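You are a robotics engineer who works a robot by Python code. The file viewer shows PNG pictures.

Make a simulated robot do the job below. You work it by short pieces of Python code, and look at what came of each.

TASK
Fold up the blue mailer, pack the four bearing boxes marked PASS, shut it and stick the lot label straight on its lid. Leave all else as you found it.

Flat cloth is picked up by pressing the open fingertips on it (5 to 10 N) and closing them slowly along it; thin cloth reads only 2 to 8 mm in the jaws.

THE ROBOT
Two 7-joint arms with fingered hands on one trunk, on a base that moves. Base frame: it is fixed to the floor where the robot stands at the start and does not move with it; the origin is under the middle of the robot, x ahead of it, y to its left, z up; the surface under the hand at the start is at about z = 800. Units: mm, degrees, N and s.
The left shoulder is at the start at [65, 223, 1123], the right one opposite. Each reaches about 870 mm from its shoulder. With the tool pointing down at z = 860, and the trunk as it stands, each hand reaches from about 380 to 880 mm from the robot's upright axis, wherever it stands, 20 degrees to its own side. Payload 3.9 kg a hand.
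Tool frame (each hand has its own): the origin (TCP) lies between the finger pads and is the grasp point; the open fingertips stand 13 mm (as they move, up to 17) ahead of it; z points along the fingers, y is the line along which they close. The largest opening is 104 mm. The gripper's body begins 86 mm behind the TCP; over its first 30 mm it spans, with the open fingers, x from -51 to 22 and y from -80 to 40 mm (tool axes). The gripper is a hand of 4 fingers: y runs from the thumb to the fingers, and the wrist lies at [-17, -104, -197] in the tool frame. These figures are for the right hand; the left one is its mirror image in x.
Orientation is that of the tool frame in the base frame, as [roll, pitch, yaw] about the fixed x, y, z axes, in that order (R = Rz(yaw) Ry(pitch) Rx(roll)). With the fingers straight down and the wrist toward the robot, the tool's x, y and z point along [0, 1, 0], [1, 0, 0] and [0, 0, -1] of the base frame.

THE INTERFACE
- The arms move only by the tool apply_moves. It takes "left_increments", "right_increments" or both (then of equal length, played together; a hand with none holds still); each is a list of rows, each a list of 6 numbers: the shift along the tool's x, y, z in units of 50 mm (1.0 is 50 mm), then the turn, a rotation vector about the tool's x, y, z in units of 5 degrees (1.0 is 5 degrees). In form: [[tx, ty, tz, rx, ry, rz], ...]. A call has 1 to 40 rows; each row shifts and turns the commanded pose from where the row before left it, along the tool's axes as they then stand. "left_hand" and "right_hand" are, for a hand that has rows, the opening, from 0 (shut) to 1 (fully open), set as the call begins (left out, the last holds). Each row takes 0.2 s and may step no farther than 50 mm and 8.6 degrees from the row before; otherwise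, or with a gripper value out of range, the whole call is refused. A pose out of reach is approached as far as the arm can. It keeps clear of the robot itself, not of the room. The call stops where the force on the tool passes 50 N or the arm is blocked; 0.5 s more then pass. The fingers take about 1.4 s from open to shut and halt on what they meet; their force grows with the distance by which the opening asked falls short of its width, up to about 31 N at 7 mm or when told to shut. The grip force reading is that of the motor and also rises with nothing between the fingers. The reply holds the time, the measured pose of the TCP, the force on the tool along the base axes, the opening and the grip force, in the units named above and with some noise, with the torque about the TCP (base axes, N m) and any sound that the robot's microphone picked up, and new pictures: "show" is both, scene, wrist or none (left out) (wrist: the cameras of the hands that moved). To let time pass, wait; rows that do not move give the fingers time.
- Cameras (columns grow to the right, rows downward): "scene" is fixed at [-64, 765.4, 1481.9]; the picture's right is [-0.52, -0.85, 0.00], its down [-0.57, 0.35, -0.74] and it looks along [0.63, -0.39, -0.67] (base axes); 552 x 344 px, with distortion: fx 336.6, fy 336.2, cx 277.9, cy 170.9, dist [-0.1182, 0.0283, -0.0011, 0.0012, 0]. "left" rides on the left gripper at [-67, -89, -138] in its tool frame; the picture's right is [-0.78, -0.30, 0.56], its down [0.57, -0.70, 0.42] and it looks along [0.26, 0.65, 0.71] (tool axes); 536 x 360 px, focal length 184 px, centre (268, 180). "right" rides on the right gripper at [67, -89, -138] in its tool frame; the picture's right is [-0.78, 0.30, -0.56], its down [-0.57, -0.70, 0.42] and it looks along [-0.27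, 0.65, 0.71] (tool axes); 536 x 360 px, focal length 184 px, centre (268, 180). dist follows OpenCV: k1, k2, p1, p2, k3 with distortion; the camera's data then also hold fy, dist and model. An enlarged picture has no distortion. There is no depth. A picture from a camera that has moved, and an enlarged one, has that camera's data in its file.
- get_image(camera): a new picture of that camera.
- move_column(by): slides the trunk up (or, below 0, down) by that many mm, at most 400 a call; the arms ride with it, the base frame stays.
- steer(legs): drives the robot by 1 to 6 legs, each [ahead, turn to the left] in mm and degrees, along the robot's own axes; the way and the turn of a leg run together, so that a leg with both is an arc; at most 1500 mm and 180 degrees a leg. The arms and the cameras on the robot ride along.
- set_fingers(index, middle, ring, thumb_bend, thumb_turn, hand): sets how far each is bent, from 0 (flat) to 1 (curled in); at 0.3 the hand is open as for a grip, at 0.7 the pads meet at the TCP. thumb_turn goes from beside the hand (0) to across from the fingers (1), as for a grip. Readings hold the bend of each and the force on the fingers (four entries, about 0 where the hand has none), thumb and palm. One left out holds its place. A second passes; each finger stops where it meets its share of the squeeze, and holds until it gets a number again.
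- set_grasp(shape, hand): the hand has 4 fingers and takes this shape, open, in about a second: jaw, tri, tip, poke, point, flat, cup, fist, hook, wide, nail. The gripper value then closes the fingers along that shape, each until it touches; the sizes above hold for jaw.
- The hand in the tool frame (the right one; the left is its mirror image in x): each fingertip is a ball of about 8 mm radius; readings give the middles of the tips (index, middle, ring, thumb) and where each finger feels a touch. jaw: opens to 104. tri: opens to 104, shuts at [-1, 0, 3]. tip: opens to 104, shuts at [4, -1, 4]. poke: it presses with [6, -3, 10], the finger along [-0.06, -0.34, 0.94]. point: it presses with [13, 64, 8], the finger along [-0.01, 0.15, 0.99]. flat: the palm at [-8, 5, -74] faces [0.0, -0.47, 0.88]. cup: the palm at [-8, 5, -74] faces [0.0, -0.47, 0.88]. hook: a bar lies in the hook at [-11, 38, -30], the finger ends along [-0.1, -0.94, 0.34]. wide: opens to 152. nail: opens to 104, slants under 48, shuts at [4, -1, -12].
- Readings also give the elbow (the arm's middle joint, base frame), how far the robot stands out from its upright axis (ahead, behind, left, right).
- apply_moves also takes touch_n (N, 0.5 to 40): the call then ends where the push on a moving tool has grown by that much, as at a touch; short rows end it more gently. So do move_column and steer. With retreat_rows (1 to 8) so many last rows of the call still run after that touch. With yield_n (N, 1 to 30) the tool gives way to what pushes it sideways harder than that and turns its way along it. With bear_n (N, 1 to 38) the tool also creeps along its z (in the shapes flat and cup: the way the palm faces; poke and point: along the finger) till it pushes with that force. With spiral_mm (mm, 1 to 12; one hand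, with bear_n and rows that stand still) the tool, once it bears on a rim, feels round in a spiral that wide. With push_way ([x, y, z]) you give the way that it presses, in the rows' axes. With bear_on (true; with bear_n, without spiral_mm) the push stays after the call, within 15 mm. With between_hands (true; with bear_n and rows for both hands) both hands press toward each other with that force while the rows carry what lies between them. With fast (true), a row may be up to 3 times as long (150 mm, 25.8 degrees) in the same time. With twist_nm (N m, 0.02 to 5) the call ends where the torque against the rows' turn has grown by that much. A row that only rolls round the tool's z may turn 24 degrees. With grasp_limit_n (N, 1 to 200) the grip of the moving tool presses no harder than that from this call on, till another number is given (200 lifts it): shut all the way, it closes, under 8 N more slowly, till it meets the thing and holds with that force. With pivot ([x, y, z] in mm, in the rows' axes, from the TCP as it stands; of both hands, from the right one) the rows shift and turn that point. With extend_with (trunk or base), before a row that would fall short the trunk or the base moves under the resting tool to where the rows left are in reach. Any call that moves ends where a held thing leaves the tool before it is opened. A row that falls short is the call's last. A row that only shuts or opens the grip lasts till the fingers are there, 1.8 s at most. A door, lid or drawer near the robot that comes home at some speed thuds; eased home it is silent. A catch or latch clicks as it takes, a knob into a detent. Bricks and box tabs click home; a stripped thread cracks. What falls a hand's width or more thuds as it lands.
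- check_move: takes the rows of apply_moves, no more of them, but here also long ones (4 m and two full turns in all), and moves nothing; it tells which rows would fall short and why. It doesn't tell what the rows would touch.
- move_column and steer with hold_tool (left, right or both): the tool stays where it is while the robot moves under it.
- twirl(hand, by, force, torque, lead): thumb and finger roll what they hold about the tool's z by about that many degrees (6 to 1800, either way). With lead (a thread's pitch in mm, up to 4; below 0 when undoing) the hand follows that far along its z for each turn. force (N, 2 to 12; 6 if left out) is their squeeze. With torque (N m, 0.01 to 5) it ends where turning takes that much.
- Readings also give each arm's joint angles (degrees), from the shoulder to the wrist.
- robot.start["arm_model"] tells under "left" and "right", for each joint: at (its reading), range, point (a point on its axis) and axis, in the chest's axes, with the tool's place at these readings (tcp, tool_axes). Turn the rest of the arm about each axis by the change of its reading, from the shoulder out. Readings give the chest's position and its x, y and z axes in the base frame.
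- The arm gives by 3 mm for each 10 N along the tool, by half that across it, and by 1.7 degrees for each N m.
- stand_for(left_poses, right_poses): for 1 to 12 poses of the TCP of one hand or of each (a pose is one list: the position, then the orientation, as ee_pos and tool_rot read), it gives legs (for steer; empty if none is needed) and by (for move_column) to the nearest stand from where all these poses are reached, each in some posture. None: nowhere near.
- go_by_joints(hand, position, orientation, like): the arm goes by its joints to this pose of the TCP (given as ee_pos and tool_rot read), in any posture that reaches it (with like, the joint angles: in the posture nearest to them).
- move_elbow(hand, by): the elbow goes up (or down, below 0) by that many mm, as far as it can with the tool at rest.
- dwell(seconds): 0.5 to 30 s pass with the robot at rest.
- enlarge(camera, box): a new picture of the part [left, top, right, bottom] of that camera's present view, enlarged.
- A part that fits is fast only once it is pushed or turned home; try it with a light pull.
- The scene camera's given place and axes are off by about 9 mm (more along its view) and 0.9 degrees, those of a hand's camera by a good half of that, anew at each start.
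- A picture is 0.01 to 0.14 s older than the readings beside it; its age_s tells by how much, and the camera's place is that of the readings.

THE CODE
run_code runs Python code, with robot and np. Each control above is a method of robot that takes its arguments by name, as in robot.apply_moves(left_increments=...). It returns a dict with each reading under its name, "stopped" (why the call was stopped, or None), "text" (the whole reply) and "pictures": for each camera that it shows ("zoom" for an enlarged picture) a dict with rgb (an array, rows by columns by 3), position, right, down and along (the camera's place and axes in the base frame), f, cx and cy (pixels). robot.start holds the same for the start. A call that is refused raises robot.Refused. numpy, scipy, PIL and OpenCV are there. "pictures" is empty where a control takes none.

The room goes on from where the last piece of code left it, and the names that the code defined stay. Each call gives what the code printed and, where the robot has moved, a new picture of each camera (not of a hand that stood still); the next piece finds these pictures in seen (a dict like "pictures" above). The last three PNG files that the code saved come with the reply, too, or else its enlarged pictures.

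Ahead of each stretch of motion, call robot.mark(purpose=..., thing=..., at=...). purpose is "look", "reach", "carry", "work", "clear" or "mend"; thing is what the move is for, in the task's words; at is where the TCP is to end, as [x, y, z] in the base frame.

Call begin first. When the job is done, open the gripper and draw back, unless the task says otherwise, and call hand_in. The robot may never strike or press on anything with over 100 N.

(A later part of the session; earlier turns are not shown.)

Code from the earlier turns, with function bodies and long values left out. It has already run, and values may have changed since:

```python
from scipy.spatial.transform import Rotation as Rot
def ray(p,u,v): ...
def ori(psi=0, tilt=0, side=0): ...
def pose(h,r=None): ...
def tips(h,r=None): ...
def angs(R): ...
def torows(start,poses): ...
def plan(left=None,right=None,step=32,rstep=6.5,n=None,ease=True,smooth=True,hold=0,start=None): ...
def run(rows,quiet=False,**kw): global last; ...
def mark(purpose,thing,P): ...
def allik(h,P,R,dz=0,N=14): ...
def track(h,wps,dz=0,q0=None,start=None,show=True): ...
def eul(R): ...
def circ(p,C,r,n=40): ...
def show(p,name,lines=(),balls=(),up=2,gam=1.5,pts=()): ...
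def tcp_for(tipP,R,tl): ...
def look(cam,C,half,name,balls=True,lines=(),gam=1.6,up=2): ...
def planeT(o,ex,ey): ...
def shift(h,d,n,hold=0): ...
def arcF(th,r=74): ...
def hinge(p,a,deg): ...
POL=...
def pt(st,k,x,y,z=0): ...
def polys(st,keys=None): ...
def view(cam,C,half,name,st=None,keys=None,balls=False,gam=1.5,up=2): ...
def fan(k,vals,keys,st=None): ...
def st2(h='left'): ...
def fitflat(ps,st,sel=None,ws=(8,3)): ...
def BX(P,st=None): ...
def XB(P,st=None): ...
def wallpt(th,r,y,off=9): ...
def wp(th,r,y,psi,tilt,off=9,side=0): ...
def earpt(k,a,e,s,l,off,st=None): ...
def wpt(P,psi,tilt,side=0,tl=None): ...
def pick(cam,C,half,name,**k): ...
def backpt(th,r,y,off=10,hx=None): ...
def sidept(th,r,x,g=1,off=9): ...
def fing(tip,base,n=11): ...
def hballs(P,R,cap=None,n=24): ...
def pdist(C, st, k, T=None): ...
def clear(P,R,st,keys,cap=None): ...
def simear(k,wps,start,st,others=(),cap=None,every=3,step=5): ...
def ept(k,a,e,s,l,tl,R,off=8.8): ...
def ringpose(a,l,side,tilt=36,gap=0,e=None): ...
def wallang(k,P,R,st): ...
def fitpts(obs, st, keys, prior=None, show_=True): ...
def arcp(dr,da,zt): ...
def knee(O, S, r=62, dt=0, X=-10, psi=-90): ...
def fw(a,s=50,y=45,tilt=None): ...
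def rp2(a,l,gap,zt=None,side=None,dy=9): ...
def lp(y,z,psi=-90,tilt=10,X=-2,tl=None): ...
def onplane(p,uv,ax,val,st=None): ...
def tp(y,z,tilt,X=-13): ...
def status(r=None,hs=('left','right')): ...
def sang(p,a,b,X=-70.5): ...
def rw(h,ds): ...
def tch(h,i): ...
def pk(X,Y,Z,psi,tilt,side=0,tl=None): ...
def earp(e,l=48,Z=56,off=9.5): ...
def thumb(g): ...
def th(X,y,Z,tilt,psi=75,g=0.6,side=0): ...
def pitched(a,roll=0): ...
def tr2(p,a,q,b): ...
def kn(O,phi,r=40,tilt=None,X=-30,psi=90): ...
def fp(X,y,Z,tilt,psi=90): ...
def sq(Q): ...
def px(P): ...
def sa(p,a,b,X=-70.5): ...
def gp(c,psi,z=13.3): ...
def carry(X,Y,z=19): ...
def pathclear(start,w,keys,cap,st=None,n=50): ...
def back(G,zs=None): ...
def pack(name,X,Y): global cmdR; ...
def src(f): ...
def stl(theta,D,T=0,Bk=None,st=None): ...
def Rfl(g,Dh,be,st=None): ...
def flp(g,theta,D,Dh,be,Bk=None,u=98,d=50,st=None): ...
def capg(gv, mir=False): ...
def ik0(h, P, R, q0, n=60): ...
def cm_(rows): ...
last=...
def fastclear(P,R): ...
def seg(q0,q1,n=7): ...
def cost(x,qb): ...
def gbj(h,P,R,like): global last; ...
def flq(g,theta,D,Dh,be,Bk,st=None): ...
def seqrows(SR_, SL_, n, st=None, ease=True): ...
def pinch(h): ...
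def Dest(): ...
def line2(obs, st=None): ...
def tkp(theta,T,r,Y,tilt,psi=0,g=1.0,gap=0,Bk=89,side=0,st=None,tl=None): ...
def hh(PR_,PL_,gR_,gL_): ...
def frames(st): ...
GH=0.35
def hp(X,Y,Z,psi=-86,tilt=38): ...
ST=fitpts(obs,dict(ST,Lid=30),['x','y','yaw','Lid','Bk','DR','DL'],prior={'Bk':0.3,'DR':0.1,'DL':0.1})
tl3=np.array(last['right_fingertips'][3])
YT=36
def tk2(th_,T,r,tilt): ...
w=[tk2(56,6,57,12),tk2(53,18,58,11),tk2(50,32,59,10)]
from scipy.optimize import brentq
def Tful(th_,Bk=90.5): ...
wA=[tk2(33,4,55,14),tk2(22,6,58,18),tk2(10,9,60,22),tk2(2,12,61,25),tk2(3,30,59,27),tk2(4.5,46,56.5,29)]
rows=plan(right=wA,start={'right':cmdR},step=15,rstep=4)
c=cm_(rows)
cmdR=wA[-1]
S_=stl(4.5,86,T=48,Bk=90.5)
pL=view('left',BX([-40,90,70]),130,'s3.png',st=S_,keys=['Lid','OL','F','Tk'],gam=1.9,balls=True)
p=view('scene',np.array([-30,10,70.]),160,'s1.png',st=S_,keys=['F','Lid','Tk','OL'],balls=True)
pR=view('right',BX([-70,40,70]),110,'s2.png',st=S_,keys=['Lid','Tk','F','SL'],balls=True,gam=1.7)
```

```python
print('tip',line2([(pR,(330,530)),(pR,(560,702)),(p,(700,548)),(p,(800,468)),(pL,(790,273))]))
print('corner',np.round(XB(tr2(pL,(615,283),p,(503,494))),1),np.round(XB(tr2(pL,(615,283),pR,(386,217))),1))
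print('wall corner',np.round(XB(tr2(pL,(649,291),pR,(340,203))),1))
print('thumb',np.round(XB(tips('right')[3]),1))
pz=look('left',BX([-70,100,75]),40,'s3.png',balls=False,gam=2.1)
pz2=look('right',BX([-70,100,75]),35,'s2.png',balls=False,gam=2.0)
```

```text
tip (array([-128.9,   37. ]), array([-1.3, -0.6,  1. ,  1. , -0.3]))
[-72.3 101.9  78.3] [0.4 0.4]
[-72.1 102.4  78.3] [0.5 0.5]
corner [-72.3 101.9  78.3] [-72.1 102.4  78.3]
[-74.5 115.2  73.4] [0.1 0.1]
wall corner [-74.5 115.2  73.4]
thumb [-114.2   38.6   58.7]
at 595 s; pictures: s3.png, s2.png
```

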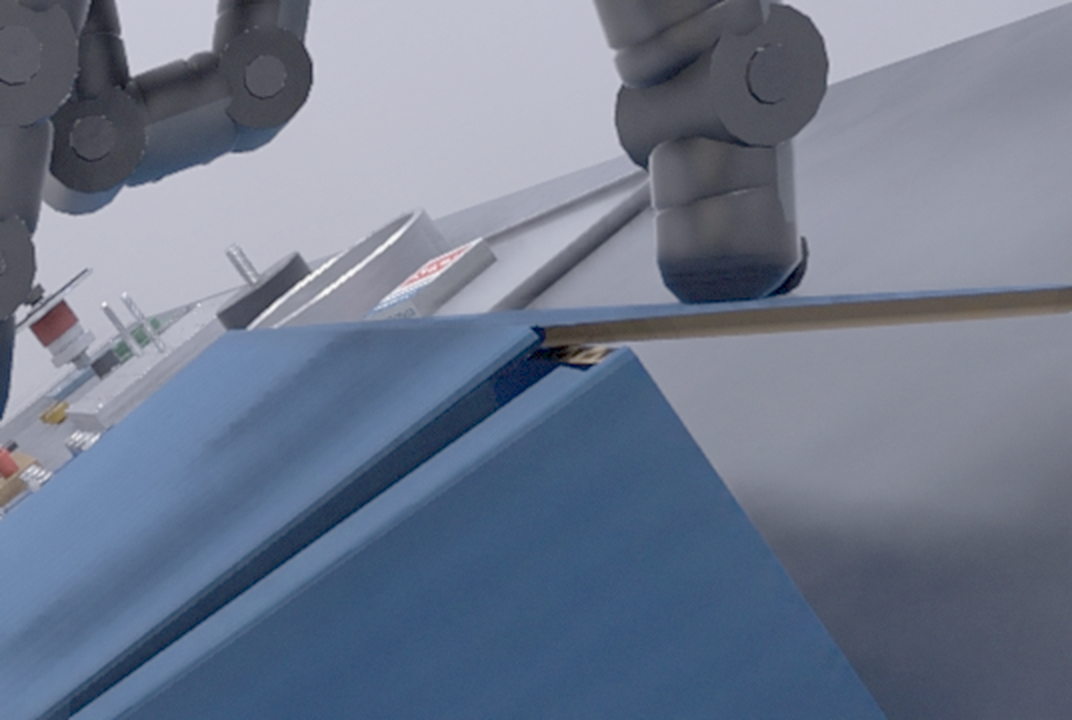

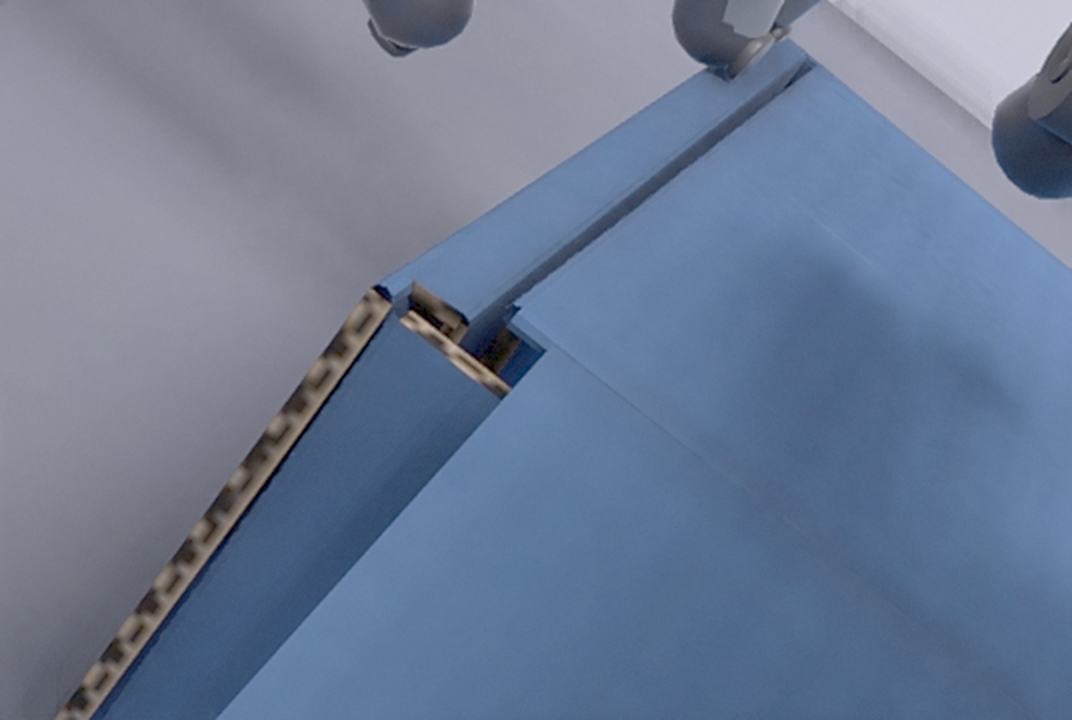

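```python
print(np.round(POL['eBL'],1).tolist())
for Bk_ in (90,87,85,83,80,77):
    s=dict(ST,Bk=Bk_,x=0,y=0,yaw=0); Q=polys(s,['eBL'])[0]; i=Q[:,2].argmax(); print(Bk_,np.round(Q[i],1))
print(np.round(polys(dict(ST,x=0,y=0,yaw=0),['SL'])[0],1))
print(np.round(POL['IL'],1).tolist())
```

```text
[[76.0, 112.0], [76.0, 177.0], [80.0, 181.2], [129.5, 181.2], [142.0, 157.0], [145.0, 112.0]]
90 [ 73.4 111.8  71.6]
87 [ 77.2 111.8  71.5]
85 [ 34.4 111.8  72.3]
83 [ 36.9 111.8  73.6]
80 [ 40.9 111.8  75.4]
77 [ 44.9 111.8  77. ]
[[-70.9 115.5  73.4]
 [-70.9 109.   73.9]
 [ 70.9 109.   73.9]
 [ 70.9 115.5  73.4]
 [-70.9 115.5  73.4]]
[[-70.5, 196.0], [-67.5, 268.0], [-52.0, 268.0], [-51.0, 271.0], [-26.0, 271.0], [-25.0, 268.0], [25.0, 268.0], [26.0, 271.0], [51.0, 271.0], [52.0, 268.0], [67.5, 268.0], [70.5, 196.0]]
at 595 s; pictures: none, as the robot has not moved
```

```python
S_now=stl(1.7,86,T=36.5,Bk=91.8)
PL_,RL_=pose('left'); cmdL=(PL_+np.array([-1.0,-1.0,-3.0]),RL_)
GB=0.5; IL_=np.array([-9.5,8+51*GB,4.])
def bs(X,Y,Z,psi=-86,tilt=4,side=0):
    R=ori(psi+ST['yaw'],tilt,side); return (BX([X,Y,Z])-R@IL_,R)
for side in (-10,10):
    P=bs(84.5,12,63,side=side); print(side,np.round(P[1][:,2],2))
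stop=bs(85,12,63,psi=-86,tilt=5,side=-8)
print('tips',np.round([XB(stop[0]+stop[1]@np.array(t)) for t in ([-9.5,33.5,4],[11,33.5,4],[0,-34.5,2])],1))
wl_=[(PL_+np.array([2,6,17.]),RL_),bs(88,100,104,psi=-88,tilt=24,side=-4),bs(101,40,92,psi=-87,tilt=9,side=-8),bs(96,14,66,psi=-86,tilt=5,side=-8)]
K3=['Lid','Bk','SL','OL']
print(pathclear(wl_[0],wl_[1:],K3,capg(GB,True),st=S_now,n=60))
for th_ in (2,30): print(th_,clear(*stop,stl(th_,86,T=90,Bk=90),K3,cap=capg(GB,True)))
track('left',wl_+[stop])
for th_,T,r,tl_ in ((2,40,45,29),(8,80,41,30),(30,105,40,30)):
    for psi in (11,3):
        P=tkp(th_,T,r,YT,tl_,psi=psi,Bk=90,tl=tl3); print(th_,psi,hh(P,stop,1,GB))
rows=plan(left=wl_+[stop],start={'left':cmdL},step=18,rstep=6); print(len(rows['left_increments']),cm_(rows))
```

```text
-10 [-0.17 -0.07 -0.98]
10 [ 0.17 -0.07 -0.98]
tips [[ 85.   12.   63. ]
 [105.3  13.4  60.1]
 [ 89.1  80.4  57.8]]
{'Lid': (16.5, 'i3', 59), 'Bk': (16.0, 'i0', 59), 'SL': (20.0, 't23', 59), 'OL': (19.6, 't23', 59)}
2 {'Lid': (3.3, 'i5', [146, 11]), 'Bk': (2.9, 'i0', [136, 12]), 'SL': (10.5, 't23', [70, 196]), 'OL': (12.3, 't21', [74, 190])}
30 {'Lid': (3.3, 'i5', [146, 11]), 'Bk': (2.9, 'i0', [136, 12]), 'SL': (10.5, 't23', [70, 196]), 'OL': (12.3, 't21', [74, 190])}
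left end q [74, -10, -43, 23, -76, 104, 68] worst margin 1 err 682.2 elbow [-226.   94.  334.]
2 11 (79, 'i0', 't33')
2 3 (77, 'm0', 'ik2')
8 11 (61, 'i0', 't33')
8 3 (58, 'm0', 'ik2')
30 11 (37, 'm0', 'b21')
30 3 (37, 'm0', 'b20')
12 every row is in reach
at 597 s; pictures: scene
```

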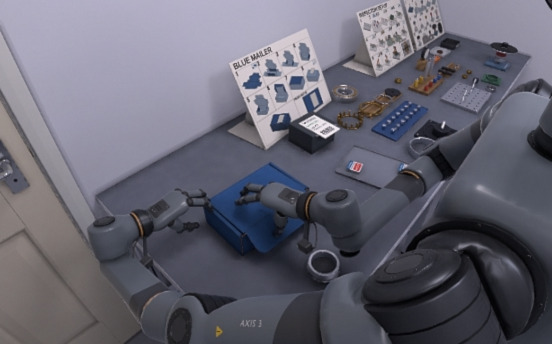

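```python
stop=bs(84.5,26,63,psi=-84,tilt=4,side=-5)
print('tips',np.round([XB(stop[0]+stop[1]@np.array(t)) for t in ([-9.5,33.5,4],[11,33.5,4],[0,-34.5,2])],1))
print(clear(*stop,S_now,K3,cap=capg(GB,True))); allik('left',*stop,N=10)
pre_s=bs(91,26,64,psi=-84,tilt=4,side=-5)
wl_=[(PL_+np.array([2,6,17.]),RL_),bs(84,104,103,psi=-86,tilt=22,side=-2),bs(98,50,92,psi=-84,tilt=8,side=-5),pre_s]
c=pathclear(wl_[0],wl_[1:],K3,capg(GB,True),st=S_now,n=60); print(c)
rows=plan(left=wl_,start={'left':cmdL},step=18,rstep=6); a=cm_({'left_increments':rows['left_increments']+torows(pre_s,[stop])}); print(len(rows['left_increments']),a)
if a.startswith('every') and min(v[0] for v in c.values())>6:
    mark('reach','back wall of the blue mailer, as a stop',pre_s[0])
    run(rows,left_hand=GB); cmdL=pre_s; status(hs=['right'])
    print(np.round([XB(t) for t in tips('left')],1),angs(cmdL[1]),np.round(cmdL[0],1))
    pL=view('left',BX([20,60,70]),130,'s3.png',st=S_now,keys=['Lid','OL','Bk','Tk'],gam=1.7,balls=True)
    p=view('scene',np.array([-10,10,70.]),160,'s1.png',st=S_now,keys=['F','Lid','Tk','OL'],balls=True)
    pR=view('right',BX([-40,40,70]),130,'s2.png',st=S_now,keys=['Lid','Tk','F','SL'],balls=True,gam=1.7)
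```

```text
tips [[ 84.5  26.   63. ]
 [104.8  28.1  61.2]
 [ 86.6  94.6  59.4]]
{'Lid': (3.2, 't15', [146, 104]), 'Bk': (3.1, 't16', [146, 105]), 'SL': (3.1, 't19', [70, 196]), 'OL': (1.9, 't21', [74, 190])}
   [64, 27, -66, 35, -60, 68, 97] 33 [-207.  281.  315.]
   [97, 16, -142, 40, -155, -59, -94] 4 [-180.  197.  438.]
   [87, -18, 123, 57, 124, 90, 60] 4 [-220.   90.  357.]
{'Lid': (9.8, 't16', 59), 'Bk': (9.7, 't17', 59), 'SL': (9.6, 't19', 59), 'OL': (7.5, 't21', 59)}
11 every row is in reach
t 602.2 stopped: None []
  left [85.2 40.7 59.4] [-87.9   3.1  -5.2] F [0.2 0.5 0.6] gap 52.3 ff [0.0, 0.0, 0.0, 0.0, 0.0, 0.0] q [62, 22, -52, 30, -75, 72, 97]
    tips [[76.7, 5.7, 58.1], [97.1, 6.9, 56.7], [119.7, 52.4, 110.0], [85.1, 75.7, 54.2]]
t 602.2 stopped: None []
  right [-80.3  40.5  86.1] [ 7.1 28.7  0.4] F [-2.2  1.3  3.8] gap 89.3 ff [0.0, 0.0, 0.1, 0.1, 4.7, 0.0] q [26, 31, -75, 115, -33, -77, 85]
    tips [[-29.4, 58.8, 112.3], [-24.4, 35.4, 111.2], [-108.2, 6.4, 129.6], [-128.5, 35.3, 58.0]]
[[ 91.5  24.6  58.1]
 [111.8  27.3  56.7]
 [131.   74.3 110. ]
 [ 94.8  95.1  54.2]] [-88.1   4.   -5. ] [84.8 41.1 64.8]
at 605 s; pictures: scene, left, s3.png, s1.png, s2.png
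```

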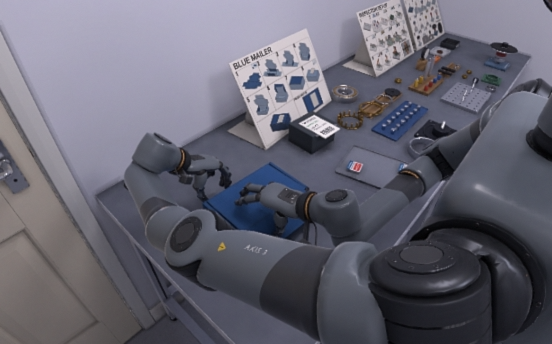

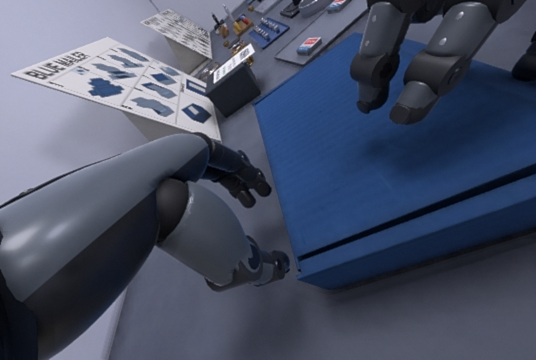

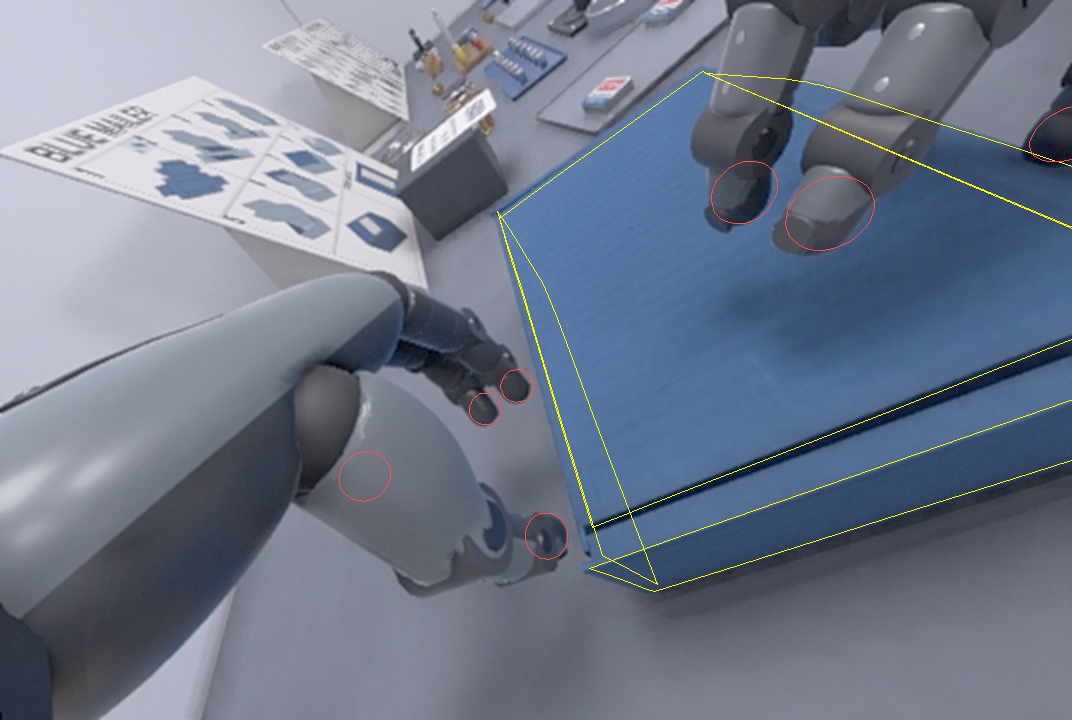

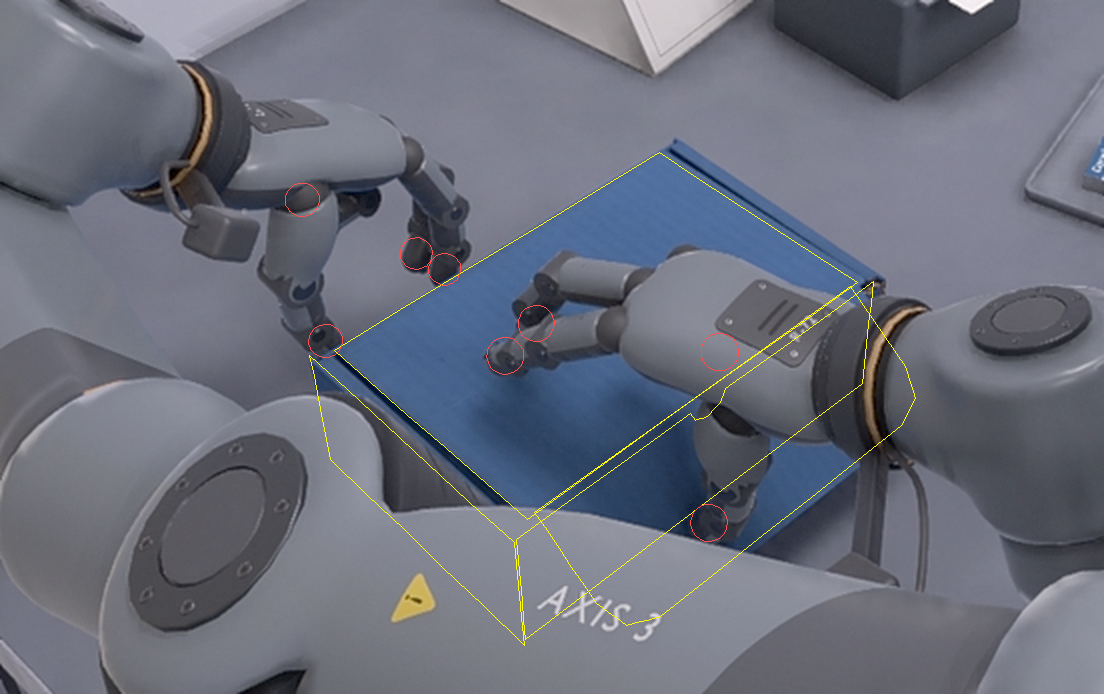

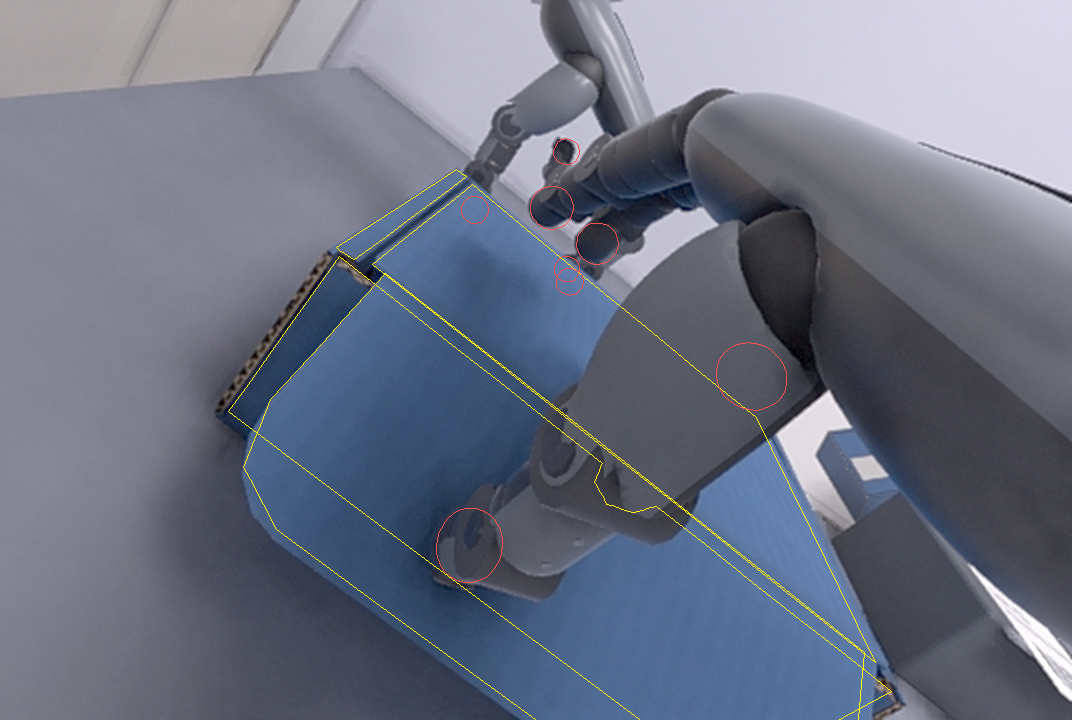

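```python
PLs=(cmdL[0]+Rot.from_euler('z',ST['yaw'],degrees=True).as_matrix()@np.array([-8.3,0,5.5]),ori(-82.5+ST['yaw'],4.5,-5))
mark('reach','back wall of the blue mailer, as a stop',PLs[0])
run(plan(left=[PLs],start={'left':cmdL},n=3)); cmdL=PLs
print(np.round([XB(t) for t in tips('left')],1))
offR=cmdR[0]-pose('right')[0]; print(np.round(offR,1))
tl3=np.array(last['right_fingertips'][3])
def tk3(th_,T,r,tilt=29,Bk=90.5,psi=11): return tkp(th_,T,r,38,tilt,psi=psi,Bk=Bk,tl=tl3,gap=-1.0)
wB=[tk3(4,49,44.5,Bk=91.3),tk3(6.5,61,43,Bk=91),tk3(10.5,72,41.5)]
print([np.round(XB(P+R@tl3),1).tolist() for P,R in wB])
rows=plan(right=wB,start={'right':cmdR},step=5,rstep=4); c=cm_(rows); print(len(rows['right_increments']),c)
mark('work','tuck of the blue mailer lid',wB[-1][0])
run(rows); cmdR=wB[-1]; status(hs=['left']); print(last.get('right_touch'), tch('right',3),np.round(XB(tips('right')[3]),1))
S_=stl(10.5,86,T=72,Bk=90.5)
pL=view('left',BX([-10,60,80]),130,'s3.png',st=S_,keys=['Lid','OL','Bk','Tk','DL'],gam=1.7,balls=True)
p=view('scene',np.array([-10,10,70.]),160,'s1.png',st=S_,keys=['F','Lid','Tk','OL'],balls=True)
pR=view('right',BX([-70,40,70]),110,'s2.png',st=S_,keys=['Lid','Tk','F','SL'],balls=True,gam=1.7)
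```

```text
t 606.6 stopped: None []
  left [78.2 41.7 64.1] [-86.5   3.5  -5.5] F [-0.8 -0.3 -0.4] gap 52.3 ff [0.1, 0.0, 0.0, 0.0, 0.0, 0.0] q [59, 25, -52, 37, -75, 71, 101]
    tips [[70.5, 6.5, 63.1], [90.9, 8.1, 61.6], [112.5, 54.6, 114.5], [77.1, 76.6, 58.7]]
[[ 85.3  24.9  63.1]
 [105.5  28.1  61.6]
 [123.7  75.9 114.5]
 [ 86.8  95.4  58.7]]
[ 1.4 -1.2 -0.3]
[[-107.3, 38.2, 57.4], [-100.8, 38.2, 58.9], [-94.0, 38.2, 66.4]]
6 every row is in reach
t 608.5 stopped: None []
  right [-61.1  39.2  92.2] [ 7.1 28.5  0.4] F [-5.9  0.8  3.2] gap 90.8 ff [0.0, 0.0, 0.0, 0.0, 5.7, 0.1] q [27, 31, -72, 114, -31, -76, 83]
    tips [[-10.2, 57.5, 118.2], [-5.2, 34.1, 117.1], [-88.9, 5.1, 135.8], [-113.5, 34.4, 63.1]]
t 608.5 stopped: None []
  left [78.4 41.9 63.9] [-86.6   3.5  -5.3] F [ 2.5 -0.4 -0.5] gap 52.3 ff [0.8, 0.1, 0.0, 0.0, 1.9, 0.1] q [59, 25, -52, 36, -75, 71, 101]
    tips [[70.8, 6.7, 62.9], [91.2, 8.3, 61.5], [112.7, 54.7, 114.4], [77.5, 76.8, 58.5]]
[None, None, None, [-2.1, -61.2, 6.8]] [-97.6  36.6  57. ] [-100.3   39.7   63.1]
at 611 s; pictures: scene, right, left, s3.png, s1.png, s2.png
```

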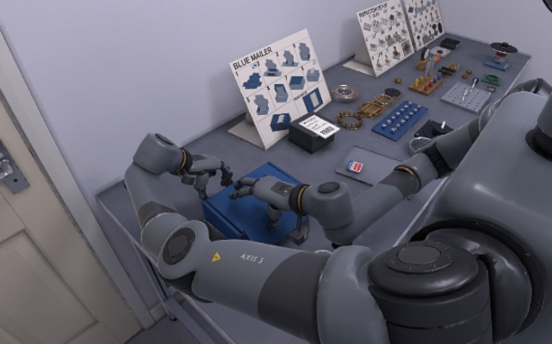

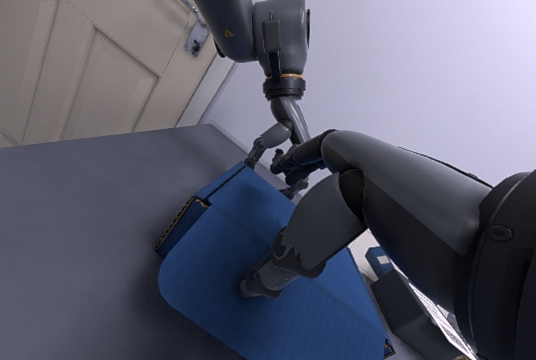

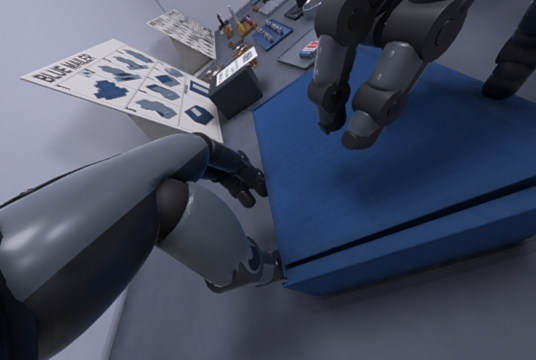

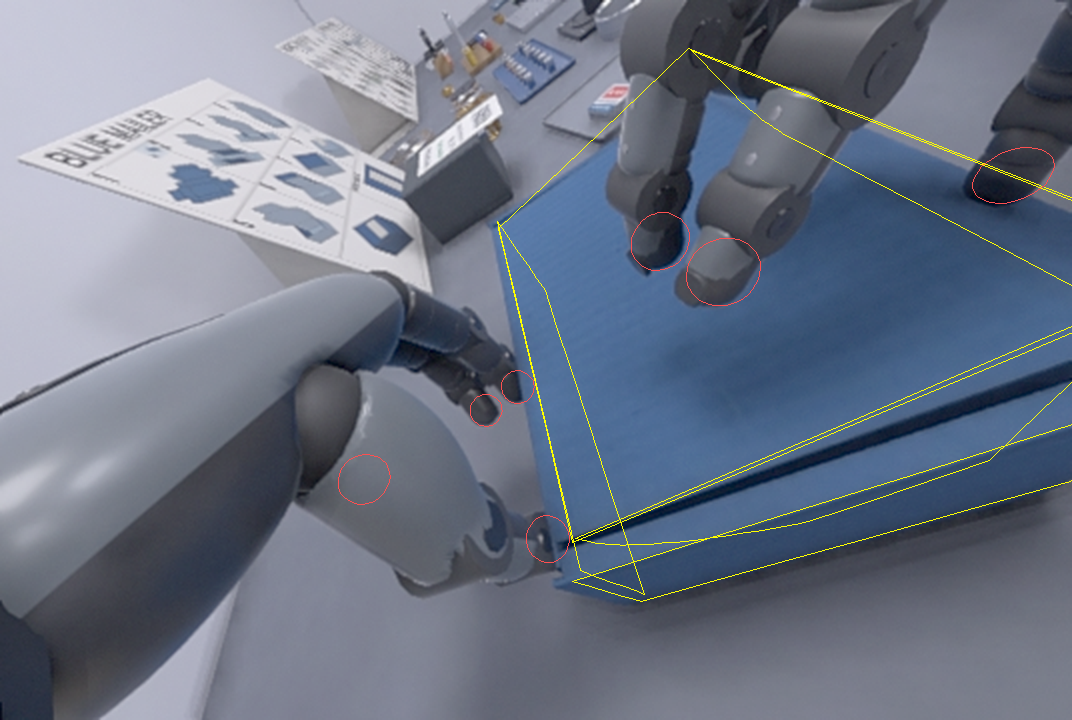

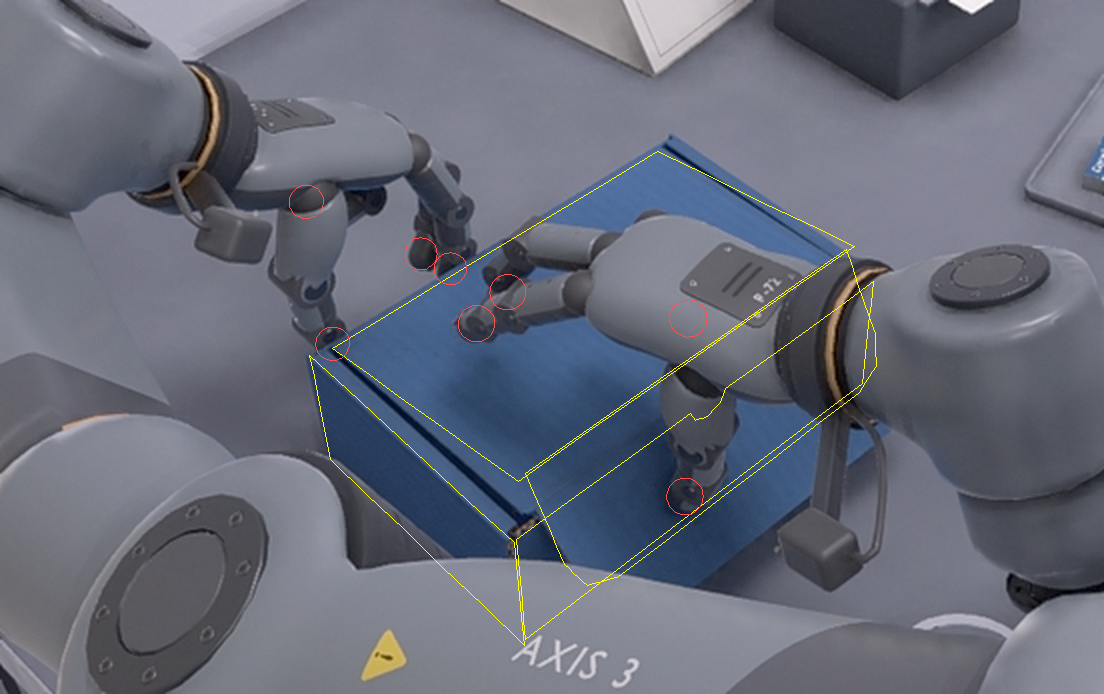

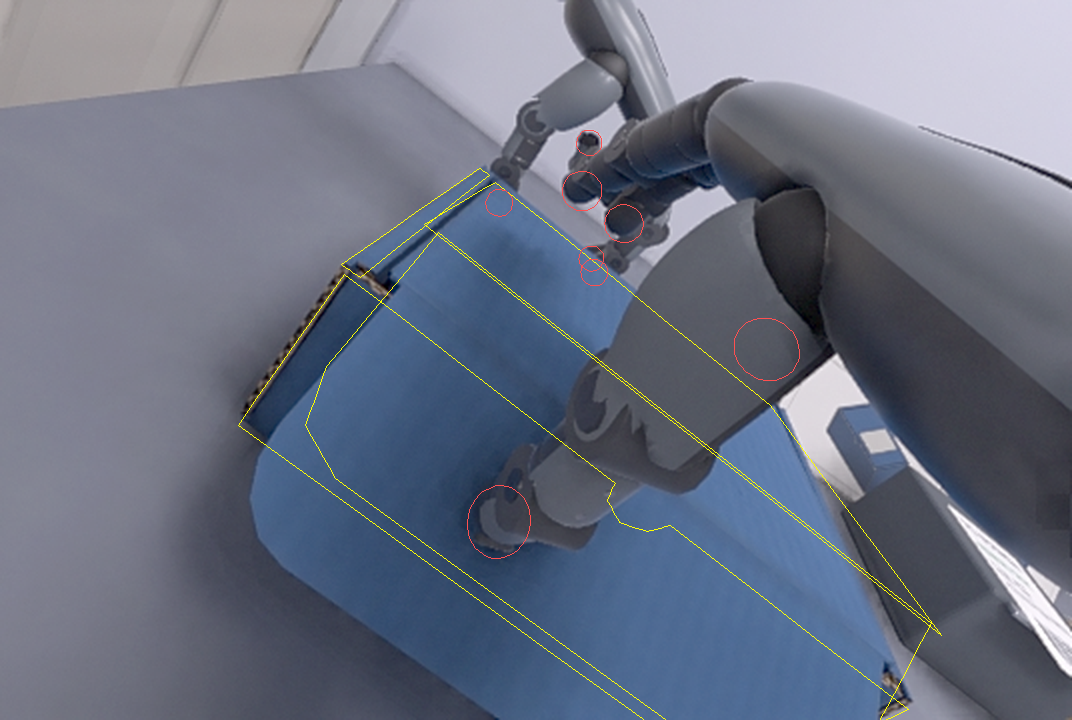

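```python
pq1=look('right',BX([-95,95,55]),55,'s1.png',balls=False,gam=1.9)
pq2=look('scene',BX([-90,60,55]),70,'s2.png',balls=False,gam=1.9)
pq3=look('left',BX([60,100,65]),50,'s3.png',balls=False,gam=1.9)
```

```text
at 615 s; pictures: s1.png, s2.png, s3.png
```

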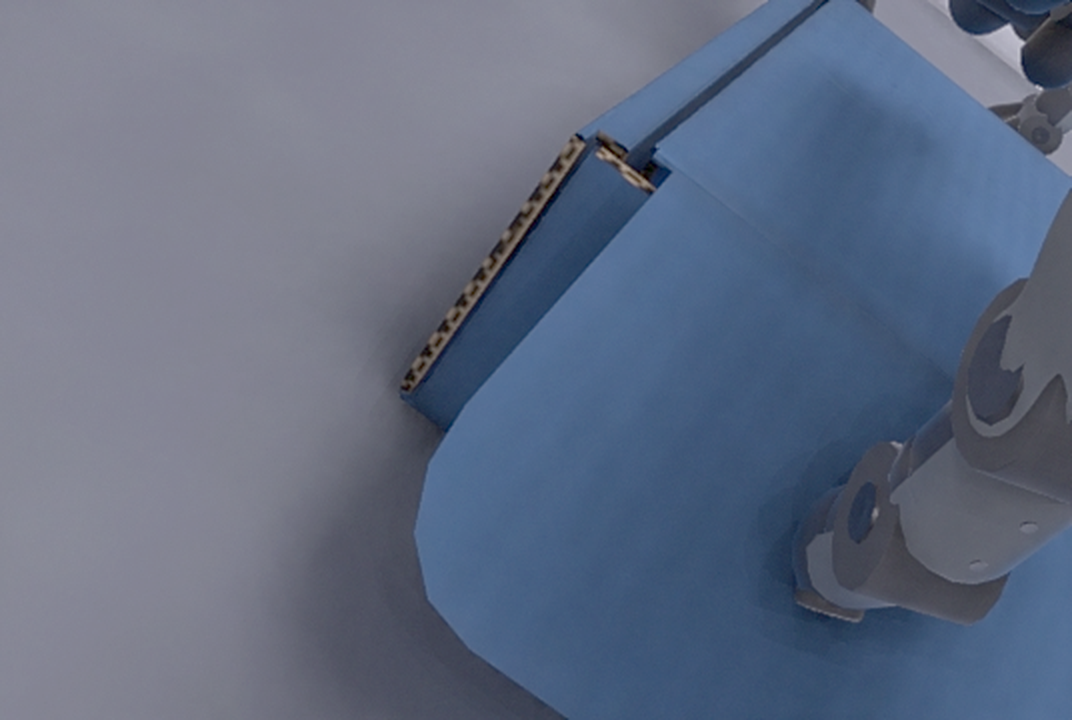

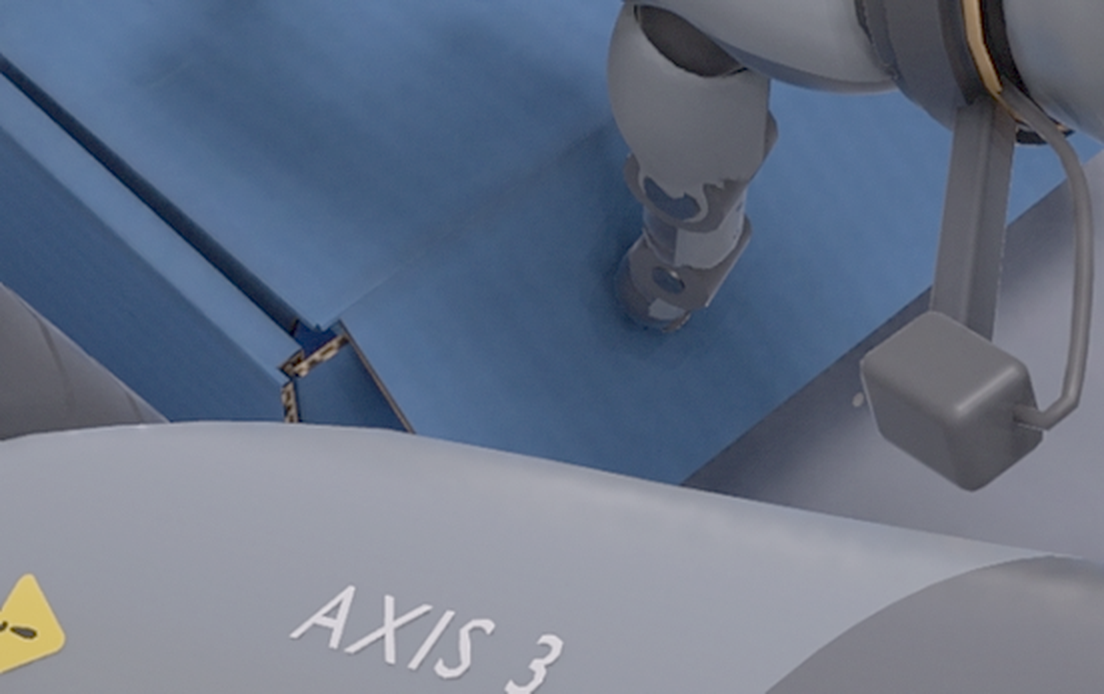

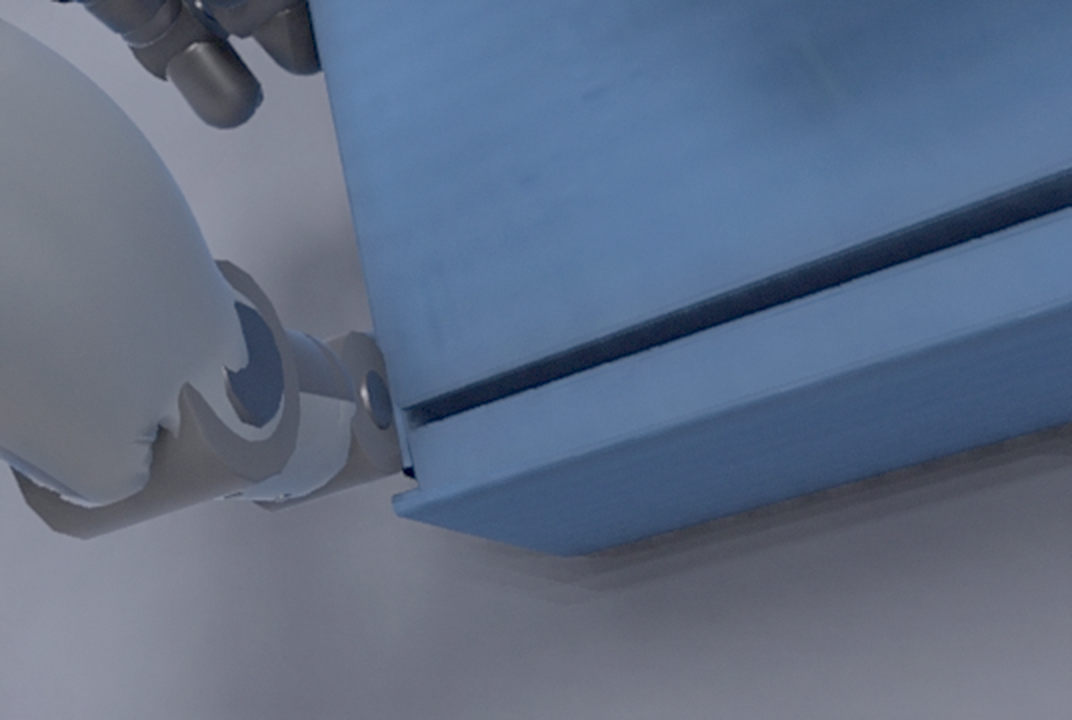

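```python
obs=[(pq1,(578,135),'OL',(-74.5,189.5,-2.2)),(pq1,(400,395),'OL',(-74.5,113,-2.2)),(pq2,(281,369),'OL',(-74.5,189.5,-2.2)),(pq3,(396,514),'OL',(74.5,189.5,-2.2)),(pq3,(565,556),'OL',(74.5,113,-2.2)),(pR,(484,170),'OL',(74.5,189.5,-2.2)),(p,(671,135),'OR',(74.5,-189.5,-2.2)),(pR,(912,703),'OR',(-74.5,-189.5,-2.2))]
S6=fitpts(obs,dict(ST,z=0,pitch=0,roll=0),['x','y','yaw','z','pitch','roll'],prior={'z':1,'pitch':0.5,'roll':0.5})
S5=fitpts(obs,dict(ST,z=0,pitch=0,roll=0),['x','y','yaw'])
print('tip',line2([(pq1,(500,672)),(pq1,(560,714)),(pq2,(700,470)),(pq2,(850,350)),(pR,(400,650))],S5))
print('crease',np.round(XB(tr2(pq1,(656,152),pq2,(314,327)),S5),1), np.round(XB(tr2(pq1,(672,170),pq2,(338,318)),S5),1))
print('thumb',np.round(XB(tips('right')[3],S5),1),last['right_fingertips'])
```

```text
{'x': -10.1, 'y': -15.6, 'yaw': -4.6, 'z': -2.3, 'pitch': 0.4, 'roll': -0.0} res [1.  0.7 2.2 0.6 2.1 1.2 1.8 0.2]
{'x': -10.6, 'y': -15.2, 'yaw': -4.3} res [1.4 0.7 1.2 0.7 2.4 3.3 3.4 1.7]
tip (array([-153.2,   80.6]), array([ 0.1,  0. ,  0.1, -0.1, -0.1]))
[-67.1 103.3  77.9] [0.7 0.7]
[-69.3  98.9  78.7] [0.5 0.5]
crease [-73.3 105.6  77.9] [-75.5 101.2  78.7]
thumb [-106.3   41.9   63.1] [[12.1, 58.8, 2.4], [-11.8, 60.2, 4.2], [-30.1, -7.0, -53.7], [1.5, -60.1, 0.5]]
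at 615 s; pictures: none, as the robot has not moved
```

```python
def tipray(p_,uv,C,phi=None,Lg=None,st=None):
    st=st or ST; Rz_=Rot.from_euler('z',st['yaw'],degrees=True).as_matrix(); o,d=ray(p_,uv[0]/2,uv[1]/2); o=XB(o,st)[[0,2]]; d=(Rz_.T@d)[[0,2]]
    t=-np.array([np.cos(np.radians(phi)),np.sin(np.radians(phi))]); s=np.linalg.solve(np.c_[t,-d],o-np.array(C)); return s[0]
print([round(tipray(p_,uv,(-68.5,78.2),38),1) for p_,uv in((pq1,(500,672)),(pq1,(560,714)),(pR,(400,650)),(pq2,(700,470)),(pq2,(850,350)))])
ST.update(x=-13.8,y=-12.5,yaw=-4.2)
tl3=np.array([1.0,-60.3,0.6])
def tk4(th_,T,r,nrm,tilt,Bk=90.6,psi=9,Y=38):
    s=stl(th_,86,T=T,Bk=Bk); C=pt(s,'Tk',287.5+r,Y,-0.75-nrm); R=ori(psi+s['yaw'],tilt); return (C-R@tl3+np.array([1.4,-1.0,-0.5]),R)
print(np.round(XB(pt(stl(2.2,86,T=40,Bk=90.6),'Lid',287.5,38,-0.75)),1),np.round(XB(tips('right')[3]),1))
wB=[tk4(2.2,39,46,9,31),tk4(2.8,43,58,9,33),tk4(3.8,50,65,9,35)]
print([np.round(XB(P+R@tl3),1).tolist() for P,R in wB],[np.round(XB(P+R@np.array([-35,60,0])),1).tolist() for P,R in wB],hh(wB[-1],pose('left'),1,GB))
mark('work','tuck of the blue mailer lid',wB[-1][0])
last=robot.set_fingers(ring=0.3,hand='right'); status(hs=['right'])
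rows=plan(right=wB,start={'right':cmdR},step=7,rstep=4); c=cm_(rows); print(len(rows['right_increments']),c)
run(rows); cmdR=wB[-1]; status(hs=['left']); print(last.get('right_touch'), tch('right',3),np.round(XB(tips('right')[3]),1))
S_=stl(3.8,86,T=50,Bk=90.6)
p=view('scene',np.array([-10,10,70.]),160,'s1.png',st=S_,keys=['F','Lid','Tk','OL'],balls=True)
pR=view('right',BX([-90,60,50]),85,'s2.png',st=S_,keys=['Lid','Tk','F','SL'],balls=True,gam=1.7)
```

```text
[np.float64(67.2), np.float64(67.2), np.float64(67.0), np.float64(69.7), np.float64(69.5)]
[-69.   38.2  78.5] [-102.9   39.5   63.1]
[[-110.0, 37.3, 57.6], [-117.8, 37.3, 48.8], [-119.1, 37.3, 41.1]] [[-2.8, 17.8, 120.1], [-12.9, 17.5, 114.8], [-16.5, 17.1, 110.6]] (88, 'm0', 'i6')
t 616.9 stopped: None []
  right [-61.4  39.9  92.9] [ 7.  28.4  0.2] F [-6.   1.4  3.5] gap 103.1 ff [0.1, 0.0, 0.0, 0.0, 6.2, 0.1] q [27, 30, -72, 114, -30, -76, 83]
    tips [[-10.4, 58.3, 118.8], [-5.4, 34.8, 117.8], [-64.5, 8.8, 117.2], [-111.5, 33.8, 63.9]]
6 every row is in reach
t 618.6 stopped: None []
  right [-81.3  36.3  76.6] [ 5.1 34.5  0.1] F [-2.   0.3  5.9] gap 97.7 ff [0.1, 0.1, 0.0, 0.0, 4.8, 0.0] q [24, 31, -77, 111, -43, -77, 91]
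    tips [[-32.8, 52.7, 107.9], [-28.5, 29.1, 107.2], [-46.9, 5.5, 101.5], [-123.9, 31.3, 44.6]]
t 618.6 stopped: None []
  left [78.4 41.6 64.4] [-86.7   3.5  -5.3] F [3.5 0.1 1.3] gap 52.3 ff [0.4, 0.0, 0.2, 0.1, 2.6, 0.0] q [60, 25, -52, 36, -75, 71, 101]
    tips [[70.7, 6.4, 63.4], [91.1, 8.0, 62.0], [112.7, 54.3, 114.9], [76.1, 76.4, 58.9]]
[None, None, None, [-3.5, -54.5, 8.5]] [-109.9   33.9   38.7] [-113.    35.6   44.6]
at 619 s; pictures: scene, right, s1.png, s2.png
```

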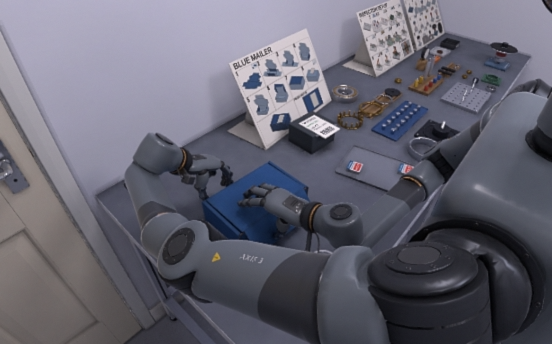

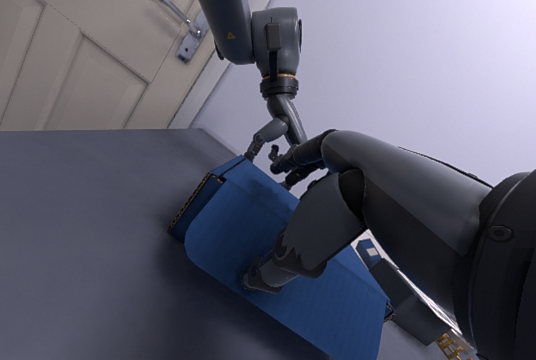

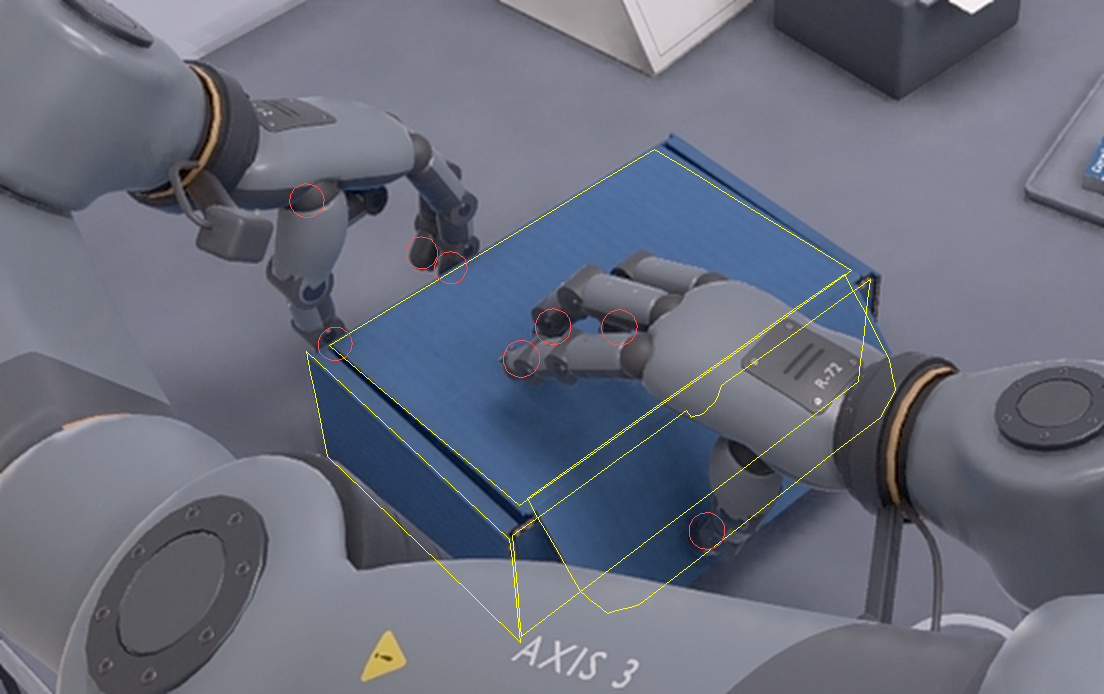

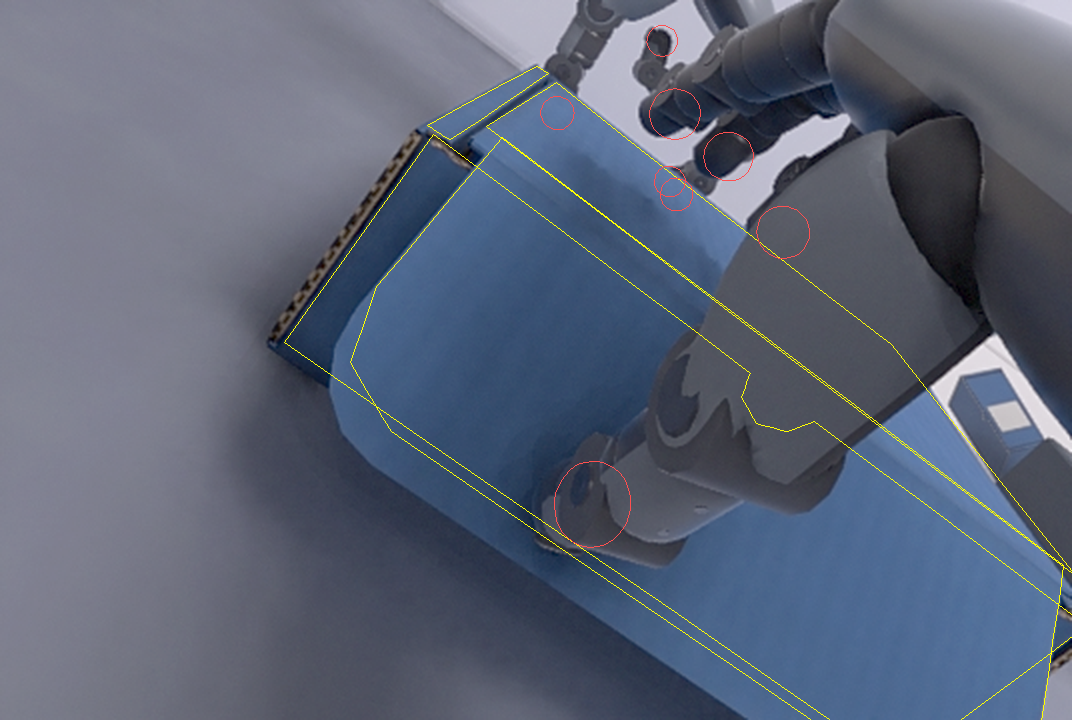

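```python
def tipfit(p_,uvs,C,Lg=67.2):
    return [round(brentq(lambda ph:tipray(p_,uv,C,ph)-Lg,15,88),1) for uv in uvs]
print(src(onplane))
c1=onplane(pR,(472,141),1,103.5); w1=onplane(pR,(421,128),1,116.5); w2=onplane(pR,(267,344),1,116.5); print(c1,w1,w2)
pz=look('right',BX([-115,38,38]),35,'s1.png',balls=True,gam=2.0)
pz2=look('right',BX([-72,103,75]),30,'s2.png',balls=False,gam=2.0)
pz3=look('scene',BX([-110,30,45]),50,'s3.png',balls=True,gam=2.0)
```

```text
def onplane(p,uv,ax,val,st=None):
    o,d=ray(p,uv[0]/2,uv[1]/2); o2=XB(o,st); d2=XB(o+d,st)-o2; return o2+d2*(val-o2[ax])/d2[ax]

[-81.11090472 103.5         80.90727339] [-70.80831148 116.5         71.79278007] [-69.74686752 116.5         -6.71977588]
at 619 s; pictures: s1.png, s2.png, s3.png
```

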